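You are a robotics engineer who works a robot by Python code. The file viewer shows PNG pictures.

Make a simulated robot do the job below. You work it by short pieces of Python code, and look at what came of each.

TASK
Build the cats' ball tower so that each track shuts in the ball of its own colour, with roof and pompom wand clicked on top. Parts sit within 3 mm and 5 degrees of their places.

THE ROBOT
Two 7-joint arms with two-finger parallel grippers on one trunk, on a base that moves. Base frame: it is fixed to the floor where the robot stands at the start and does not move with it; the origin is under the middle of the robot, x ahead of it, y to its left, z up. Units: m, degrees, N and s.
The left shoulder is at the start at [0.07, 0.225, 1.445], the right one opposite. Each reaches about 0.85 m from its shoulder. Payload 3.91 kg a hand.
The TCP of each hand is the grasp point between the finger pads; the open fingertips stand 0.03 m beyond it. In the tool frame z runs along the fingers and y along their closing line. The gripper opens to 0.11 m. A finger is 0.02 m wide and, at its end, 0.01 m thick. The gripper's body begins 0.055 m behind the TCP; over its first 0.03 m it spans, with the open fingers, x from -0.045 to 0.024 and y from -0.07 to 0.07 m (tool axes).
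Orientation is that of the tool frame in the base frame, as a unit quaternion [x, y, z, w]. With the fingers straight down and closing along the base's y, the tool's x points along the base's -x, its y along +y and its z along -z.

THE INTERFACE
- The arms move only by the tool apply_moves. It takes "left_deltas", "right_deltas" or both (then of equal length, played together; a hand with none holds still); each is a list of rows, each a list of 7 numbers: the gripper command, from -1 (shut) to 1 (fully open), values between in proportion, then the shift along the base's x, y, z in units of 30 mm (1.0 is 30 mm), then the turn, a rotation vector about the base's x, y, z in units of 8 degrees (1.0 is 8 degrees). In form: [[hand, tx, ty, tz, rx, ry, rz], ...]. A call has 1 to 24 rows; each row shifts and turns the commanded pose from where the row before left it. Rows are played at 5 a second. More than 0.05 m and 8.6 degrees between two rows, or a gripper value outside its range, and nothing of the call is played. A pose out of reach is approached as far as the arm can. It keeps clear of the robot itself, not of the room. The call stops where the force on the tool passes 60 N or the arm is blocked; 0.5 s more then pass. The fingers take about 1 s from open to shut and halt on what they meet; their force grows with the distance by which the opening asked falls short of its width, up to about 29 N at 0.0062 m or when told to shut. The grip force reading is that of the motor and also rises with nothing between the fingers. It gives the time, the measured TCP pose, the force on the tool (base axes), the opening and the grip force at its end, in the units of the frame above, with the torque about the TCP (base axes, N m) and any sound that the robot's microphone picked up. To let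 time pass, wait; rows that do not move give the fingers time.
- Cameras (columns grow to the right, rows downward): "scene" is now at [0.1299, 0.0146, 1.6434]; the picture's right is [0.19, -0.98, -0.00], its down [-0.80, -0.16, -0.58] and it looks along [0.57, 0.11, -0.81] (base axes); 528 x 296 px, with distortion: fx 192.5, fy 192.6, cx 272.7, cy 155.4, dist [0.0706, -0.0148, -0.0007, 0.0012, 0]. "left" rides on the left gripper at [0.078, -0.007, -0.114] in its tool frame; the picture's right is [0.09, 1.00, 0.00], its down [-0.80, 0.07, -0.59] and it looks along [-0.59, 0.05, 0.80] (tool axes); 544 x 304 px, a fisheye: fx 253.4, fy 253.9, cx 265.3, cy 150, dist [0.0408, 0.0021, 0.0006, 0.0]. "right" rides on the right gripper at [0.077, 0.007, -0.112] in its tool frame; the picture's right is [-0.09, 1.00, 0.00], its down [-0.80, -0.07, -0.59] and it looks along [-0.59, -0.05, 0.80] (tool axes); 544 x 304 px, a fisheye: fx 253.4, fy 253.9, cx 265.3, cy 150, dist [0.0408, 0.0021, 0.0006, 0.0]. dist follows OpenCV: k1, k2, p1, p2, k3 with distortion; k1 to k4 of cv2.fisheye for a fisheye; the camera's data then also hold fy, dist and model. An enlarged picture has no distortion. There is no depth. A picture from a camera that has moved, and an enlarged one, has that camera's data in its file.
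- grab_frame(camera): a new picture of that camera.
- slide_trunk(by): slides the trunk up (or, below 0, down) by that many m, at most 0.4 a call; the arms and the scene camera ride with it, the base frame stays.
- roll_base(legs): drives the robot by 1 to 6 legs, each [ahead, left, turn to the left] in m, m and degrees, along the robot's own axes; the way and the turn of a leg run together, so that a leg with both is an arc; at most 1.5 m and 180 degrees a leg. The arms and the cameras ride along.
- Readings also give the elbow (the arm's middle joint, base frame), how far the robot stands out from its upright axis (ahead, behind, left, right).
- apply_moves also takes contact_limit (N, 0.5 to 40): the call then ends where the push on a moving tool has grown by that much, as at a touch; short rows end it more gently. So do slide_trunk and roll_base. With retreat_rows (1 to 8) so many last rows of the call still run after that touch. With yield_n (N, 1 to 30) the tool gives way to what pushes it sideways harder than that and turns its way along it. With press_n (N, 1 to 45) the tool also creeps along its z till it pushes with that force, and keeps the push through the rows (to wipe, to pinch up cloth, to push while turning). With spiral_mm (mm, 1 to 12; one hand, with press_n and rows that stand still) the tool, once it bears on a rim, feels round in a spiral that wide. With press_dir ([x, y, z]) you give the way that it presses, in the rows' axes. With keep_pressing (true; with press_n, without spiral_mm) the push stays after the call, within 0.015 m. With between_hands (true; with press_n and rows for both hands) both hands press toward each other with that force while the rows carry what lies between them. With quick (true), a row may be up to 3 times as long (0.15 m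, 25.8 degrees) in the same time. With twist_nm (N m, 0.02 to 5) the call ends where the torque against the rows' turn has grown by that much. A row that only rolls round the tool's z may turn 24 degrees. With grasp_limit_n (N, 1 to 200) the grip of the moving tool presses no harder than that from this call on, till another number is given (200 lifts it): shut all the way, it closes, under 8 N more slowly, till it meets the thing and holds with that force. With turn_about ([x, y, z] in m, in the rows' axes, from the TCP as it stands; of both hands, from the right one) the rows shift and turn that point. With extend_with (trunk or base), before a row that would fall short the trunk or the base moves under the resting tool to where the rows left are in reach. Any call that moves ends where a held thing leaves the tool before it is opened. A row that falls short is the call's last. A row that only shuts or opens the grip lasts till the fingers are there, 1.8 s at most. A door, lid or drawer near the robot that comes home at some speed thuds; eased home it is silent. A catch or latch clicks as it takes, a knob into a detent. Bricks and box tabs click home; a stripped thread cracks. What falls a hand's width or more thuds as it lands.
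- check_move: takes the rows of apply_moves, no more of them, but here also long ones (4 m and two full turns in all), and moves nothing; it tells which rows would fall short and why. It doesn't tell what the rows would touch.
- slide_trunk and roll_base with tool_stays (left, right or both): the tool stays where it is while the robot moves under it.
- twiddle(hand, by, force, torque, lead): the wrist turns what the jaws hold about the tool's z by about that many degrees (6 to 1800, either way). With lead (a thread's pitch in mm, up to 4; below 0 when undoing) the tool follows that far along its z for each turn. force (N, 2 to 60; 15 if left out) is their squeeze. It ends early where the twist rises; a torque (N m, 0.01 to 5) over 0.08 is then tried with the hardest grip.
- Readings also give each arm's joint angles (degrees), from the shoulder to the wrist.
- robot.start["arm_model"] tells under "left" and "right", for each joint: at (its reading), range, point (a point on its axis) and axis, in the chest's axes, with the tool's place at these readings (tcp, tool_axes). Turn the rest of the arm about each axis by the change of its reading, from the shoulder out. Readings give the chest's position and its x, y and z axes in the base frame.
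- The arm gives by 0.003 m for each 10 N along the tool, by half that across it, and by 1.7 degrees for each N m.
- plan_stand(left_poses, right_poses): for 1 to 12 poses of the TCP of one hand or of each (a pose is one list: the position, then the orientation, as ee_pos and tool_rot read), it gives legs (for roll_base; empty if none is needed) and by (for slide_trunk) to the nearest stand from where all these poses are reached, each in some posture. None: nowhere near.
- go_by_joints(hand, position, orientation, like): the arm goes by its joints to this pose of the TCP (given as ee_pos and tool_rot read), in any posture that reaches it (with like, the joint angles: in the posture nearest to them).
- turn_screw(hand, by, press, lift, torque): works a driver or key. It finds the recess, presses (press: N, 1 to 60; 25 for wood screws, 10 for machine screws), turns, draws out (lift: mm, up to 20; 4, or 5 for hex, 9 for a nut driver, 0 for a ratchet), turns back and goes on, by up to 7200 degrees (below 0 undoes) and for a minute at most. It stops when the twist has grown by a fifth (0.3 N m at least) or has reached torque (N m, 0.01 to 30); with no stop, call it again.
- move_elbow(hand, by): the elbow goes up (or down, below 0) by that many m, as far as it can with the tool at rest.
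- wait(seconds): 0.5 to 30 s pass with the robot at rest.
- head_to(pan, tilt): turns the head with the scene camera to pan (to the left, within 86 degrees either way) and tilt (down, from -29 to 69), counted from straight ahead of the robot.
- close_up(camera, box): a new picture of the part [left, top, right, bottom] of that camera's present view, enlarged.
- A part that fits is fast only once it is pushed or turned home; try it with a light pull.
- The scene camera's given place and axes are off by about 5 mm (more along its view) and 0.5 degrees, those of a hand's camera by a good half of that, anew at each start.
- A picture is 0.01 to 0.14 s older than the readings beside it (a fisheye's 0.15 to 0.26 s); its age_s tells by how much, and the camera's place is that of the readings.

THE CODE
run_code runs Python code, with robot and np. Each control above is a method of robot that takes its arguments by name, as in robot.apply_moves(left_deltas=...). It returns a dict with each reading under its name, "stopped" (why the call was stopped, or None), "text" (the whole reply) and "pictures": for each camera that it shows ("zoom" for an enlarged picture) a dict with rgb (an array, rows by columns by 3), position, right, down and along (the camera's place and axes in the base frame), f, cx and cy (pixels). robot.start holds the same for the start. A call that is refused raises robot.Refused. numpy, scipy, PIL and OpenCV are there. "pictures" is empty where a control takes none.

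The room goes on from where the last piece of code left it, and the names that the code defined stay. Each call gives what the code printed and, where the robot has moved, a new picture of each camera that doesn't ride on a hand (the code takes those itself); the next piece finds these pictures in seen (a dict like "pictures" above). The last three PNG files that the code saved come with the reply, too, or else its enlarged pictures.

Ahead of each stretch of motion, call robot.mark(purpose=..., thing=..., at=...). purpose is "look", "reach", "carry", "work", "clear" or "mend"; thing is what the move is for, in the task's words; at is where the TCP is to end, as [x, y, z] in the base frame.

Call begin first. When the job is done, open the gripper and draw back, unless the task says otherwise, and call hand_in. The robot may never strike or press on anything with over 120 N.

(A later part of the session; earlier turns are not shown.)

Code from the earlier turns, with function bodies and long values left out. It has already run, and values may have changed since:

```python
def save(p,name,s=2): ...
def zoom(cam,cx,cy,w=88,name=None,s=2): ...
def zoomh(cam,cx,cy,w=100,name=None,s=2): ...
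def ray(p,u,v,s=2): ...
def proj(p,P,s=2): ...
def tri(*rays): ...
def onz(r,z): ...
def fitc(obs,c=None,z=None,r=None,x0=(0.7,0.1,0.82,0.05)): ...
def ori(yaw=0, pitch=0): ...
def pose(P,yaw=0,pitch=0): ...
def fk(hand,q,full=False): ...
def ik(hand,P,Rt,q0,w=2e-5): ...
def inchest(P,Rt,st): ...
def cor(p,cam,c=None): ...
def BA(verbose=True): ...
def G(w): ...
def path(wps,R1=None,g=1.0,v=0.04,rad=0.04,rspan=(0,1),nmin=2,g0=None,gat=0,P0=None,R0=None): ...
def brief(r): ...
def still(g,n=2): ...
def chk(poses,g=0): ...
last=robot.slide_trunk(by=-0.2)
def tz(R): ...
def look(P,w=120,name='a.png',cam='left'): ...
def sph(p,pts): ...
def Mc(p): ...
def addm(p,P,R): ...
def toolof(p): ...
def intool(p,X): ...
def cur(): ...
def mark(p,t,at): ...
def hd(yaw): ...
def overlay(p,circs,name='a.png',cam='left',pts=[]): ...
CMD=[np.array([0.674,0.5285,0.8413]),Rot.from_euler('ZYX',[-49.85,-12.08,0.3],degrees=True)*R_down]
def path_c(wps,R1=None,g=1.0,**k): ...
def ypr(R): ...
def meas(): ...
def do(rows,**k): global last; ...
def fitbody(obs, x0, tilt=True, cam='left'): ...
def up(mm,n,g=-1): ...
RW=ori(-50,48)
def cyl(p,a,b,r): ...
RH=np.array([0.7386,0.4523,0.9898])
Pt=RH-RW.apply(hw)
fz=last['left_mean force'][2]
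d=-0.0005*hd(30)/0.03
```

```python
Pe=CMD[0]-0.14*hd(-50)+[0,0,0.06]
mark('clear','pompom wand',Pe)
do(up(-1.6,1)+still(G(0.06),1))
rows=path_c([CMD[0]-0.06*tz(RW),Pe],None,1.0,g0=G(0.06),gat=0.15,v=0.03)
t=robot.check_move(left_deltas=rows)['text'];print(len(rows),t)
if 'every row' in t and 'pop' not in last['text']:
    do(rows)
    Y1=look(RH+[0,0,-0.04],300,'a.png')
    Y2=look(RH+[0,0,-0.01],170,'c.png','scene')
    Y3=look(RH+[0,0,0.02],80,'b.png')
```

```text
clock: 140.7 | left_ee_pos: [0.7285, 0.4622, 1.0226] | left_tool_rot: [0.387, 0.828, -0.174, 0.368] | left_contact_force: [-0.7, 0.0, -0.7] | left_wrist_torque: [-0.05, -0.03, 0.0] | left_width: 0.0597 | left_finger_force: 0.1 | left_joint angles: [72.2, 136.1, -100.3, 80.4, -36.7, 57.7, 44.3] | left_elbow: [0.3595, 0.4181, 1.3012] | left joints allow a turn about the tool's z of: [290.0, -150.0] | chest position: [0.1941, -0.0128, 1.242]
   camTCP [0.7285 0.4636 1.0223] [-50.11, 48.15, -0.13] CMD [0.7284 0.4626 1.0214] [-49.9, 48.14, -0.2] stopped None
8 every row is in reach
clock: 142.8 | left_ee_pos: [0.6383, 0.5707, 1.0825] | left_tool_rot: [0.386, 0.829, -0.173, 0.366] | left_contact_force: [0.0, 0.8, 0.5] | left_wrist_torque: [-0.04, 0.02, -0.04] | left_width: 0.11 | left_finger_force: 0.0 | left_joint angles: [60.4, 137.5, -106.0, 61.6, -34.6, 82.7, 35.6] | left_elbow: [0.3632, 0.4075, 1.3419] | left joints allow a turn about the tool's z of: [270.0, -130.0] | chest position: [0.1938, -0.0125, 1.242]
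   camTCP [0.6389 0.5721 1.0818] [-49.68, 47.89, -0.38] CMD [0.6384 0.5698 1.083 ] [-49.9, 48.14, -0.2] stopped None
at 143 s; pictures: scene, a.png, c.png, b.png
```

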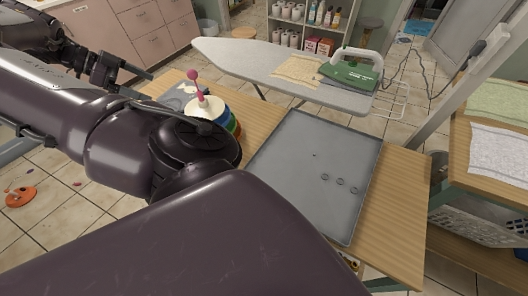

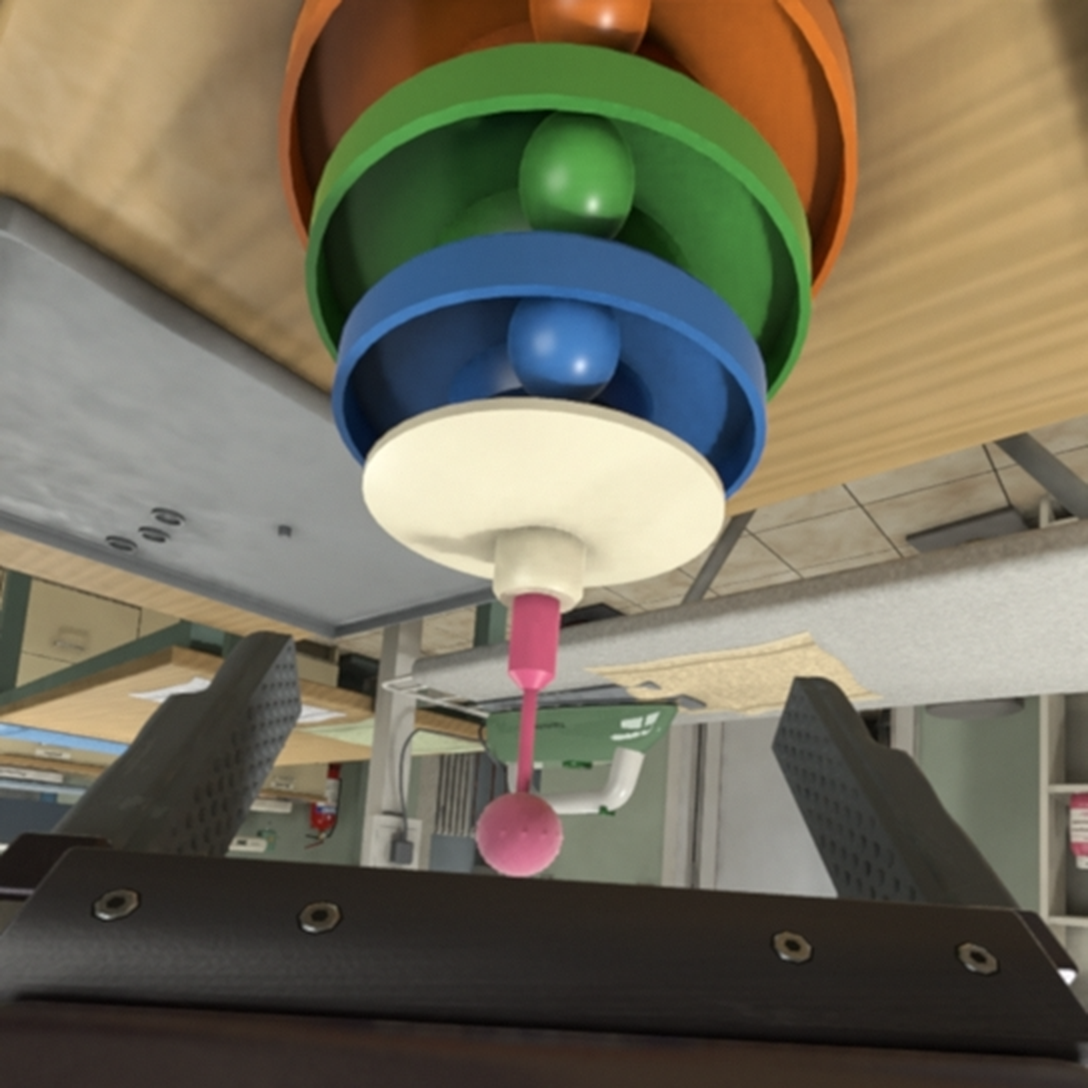

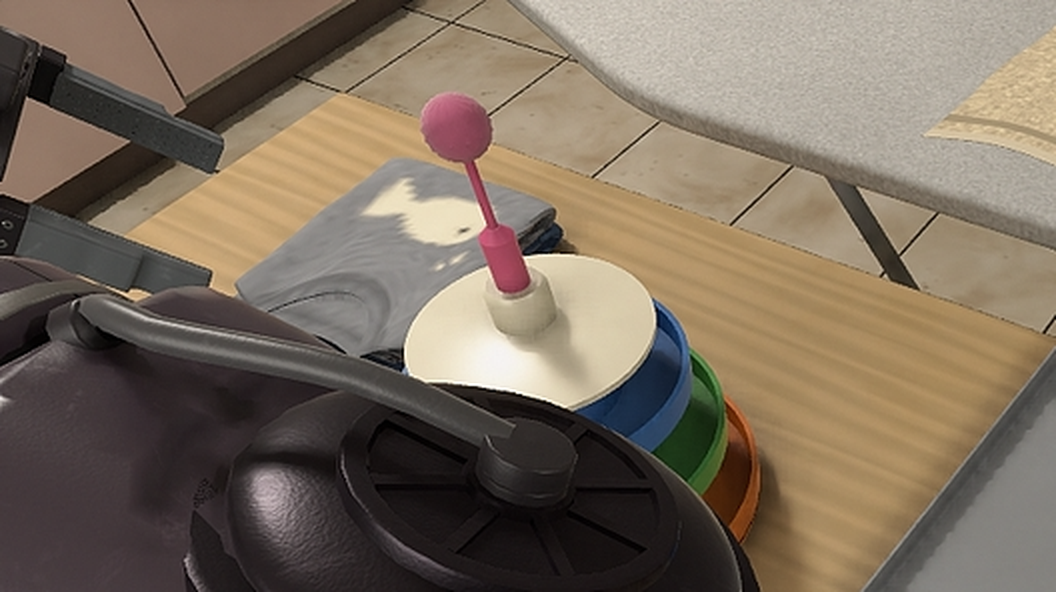

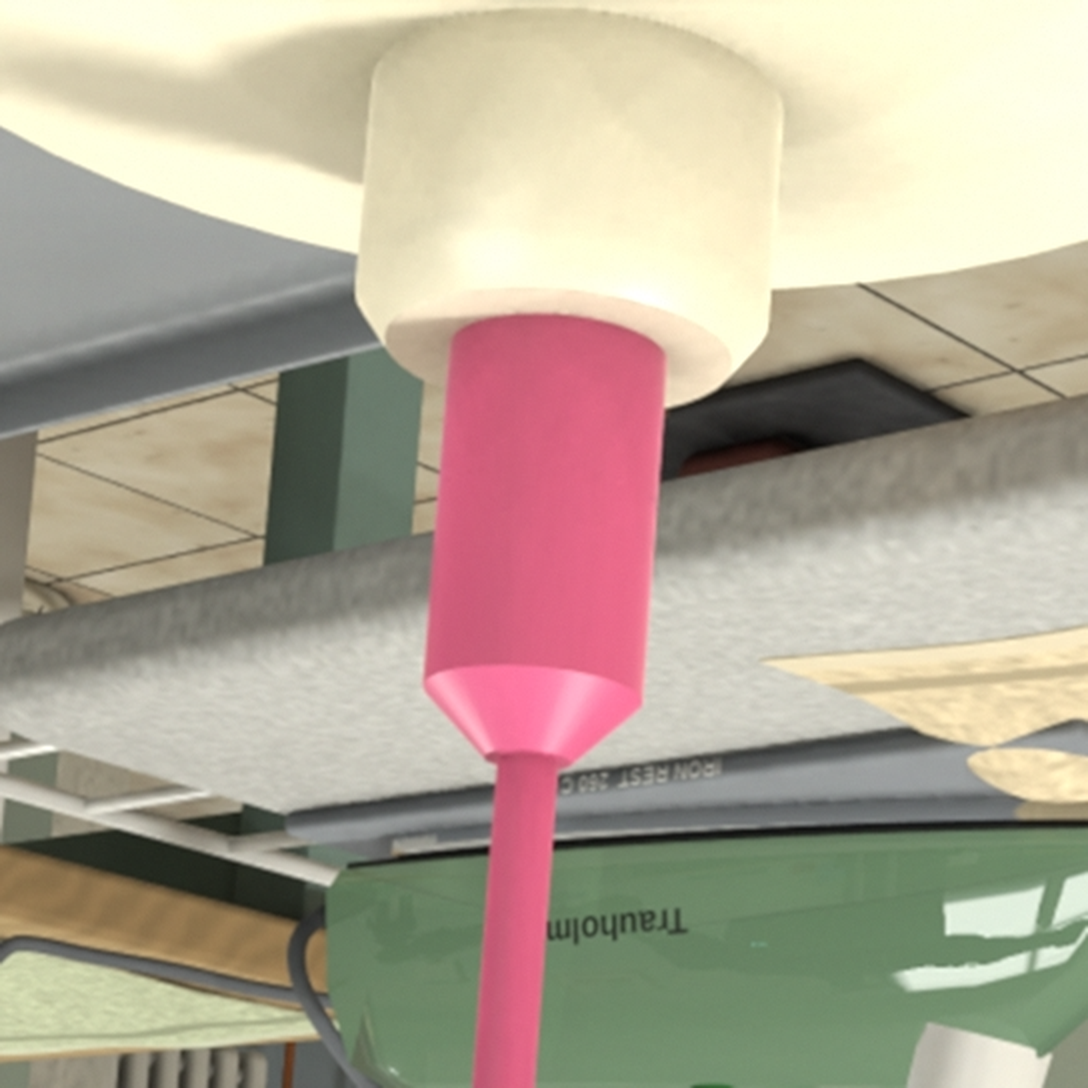

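```python
cY1,cY2,cY3=cor(Y1,'left'),cor(Y2,'scene'),cor(Y3,'left')
pm=tri(ray(cY1,519,835),ray(cY2,457,127))[0];nk=tri(ray(cY3,527,757),ray(cY2,493,228))[0]
print('pompom',pm,'neck',nk,'tilt deg',np.degrees(np.linalg.norm((pm-nk)[:2])/(pm-nk)[2]))
Y4=look(RH+[0,0,-0.12],330,None)
x,y=0.7386,0.4525
overlay(Y4,[(x,y,0.826,0.12),(x,y,0.874,0.105),(x,y,0.922,0.09),(x,y,0.9535,0.075),(x,y,0.9897,0.016)],'a.png',pts=[(x,y,1.0858)])
```

```text
pompom [0.7384 0.4511 1.0883] neck [0.7382 0.4512 1.0275] tilt deg 0.21071917403795695
at 143 s; pictures: a.png
```

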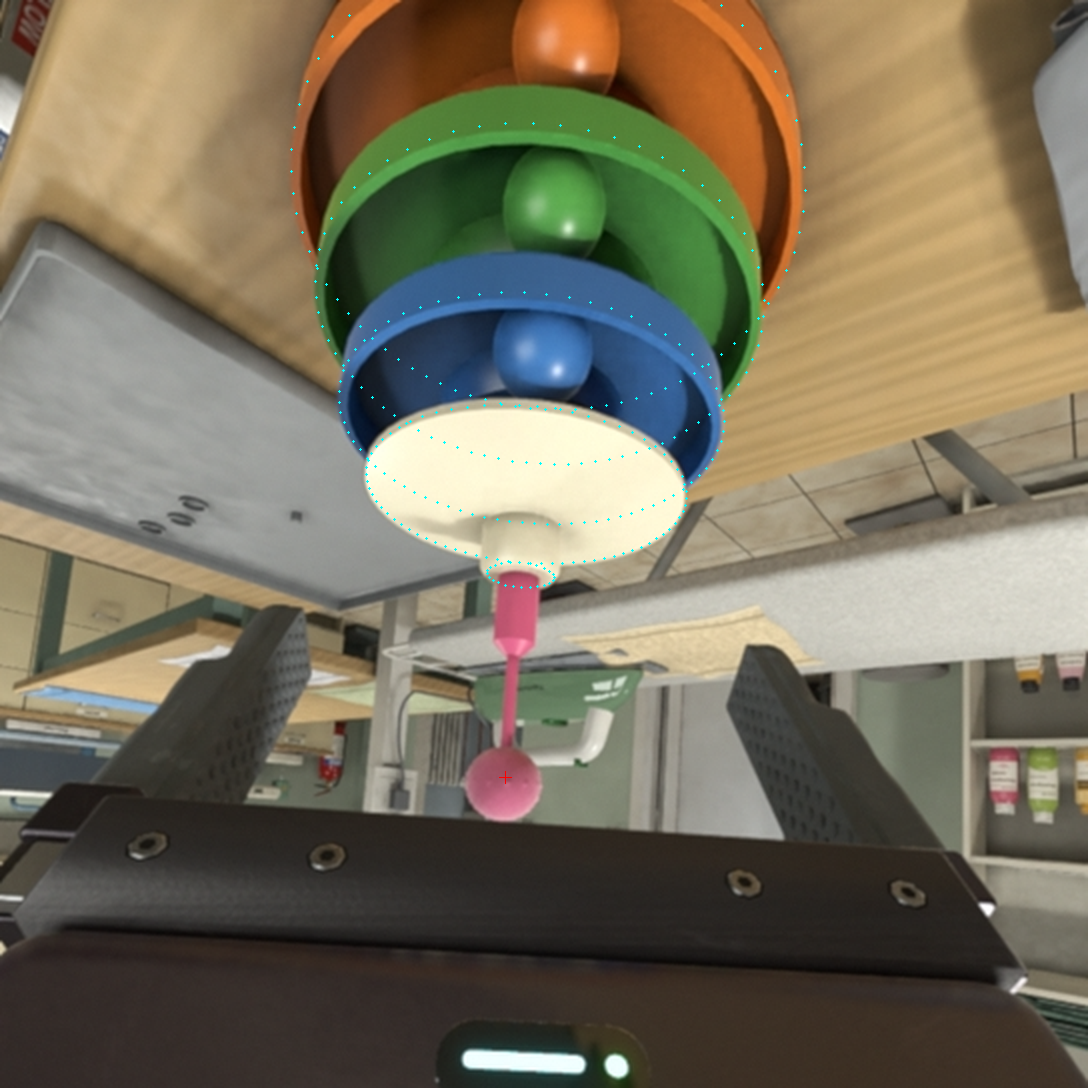

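Request:
hand_in()

```text
Handed in.
```

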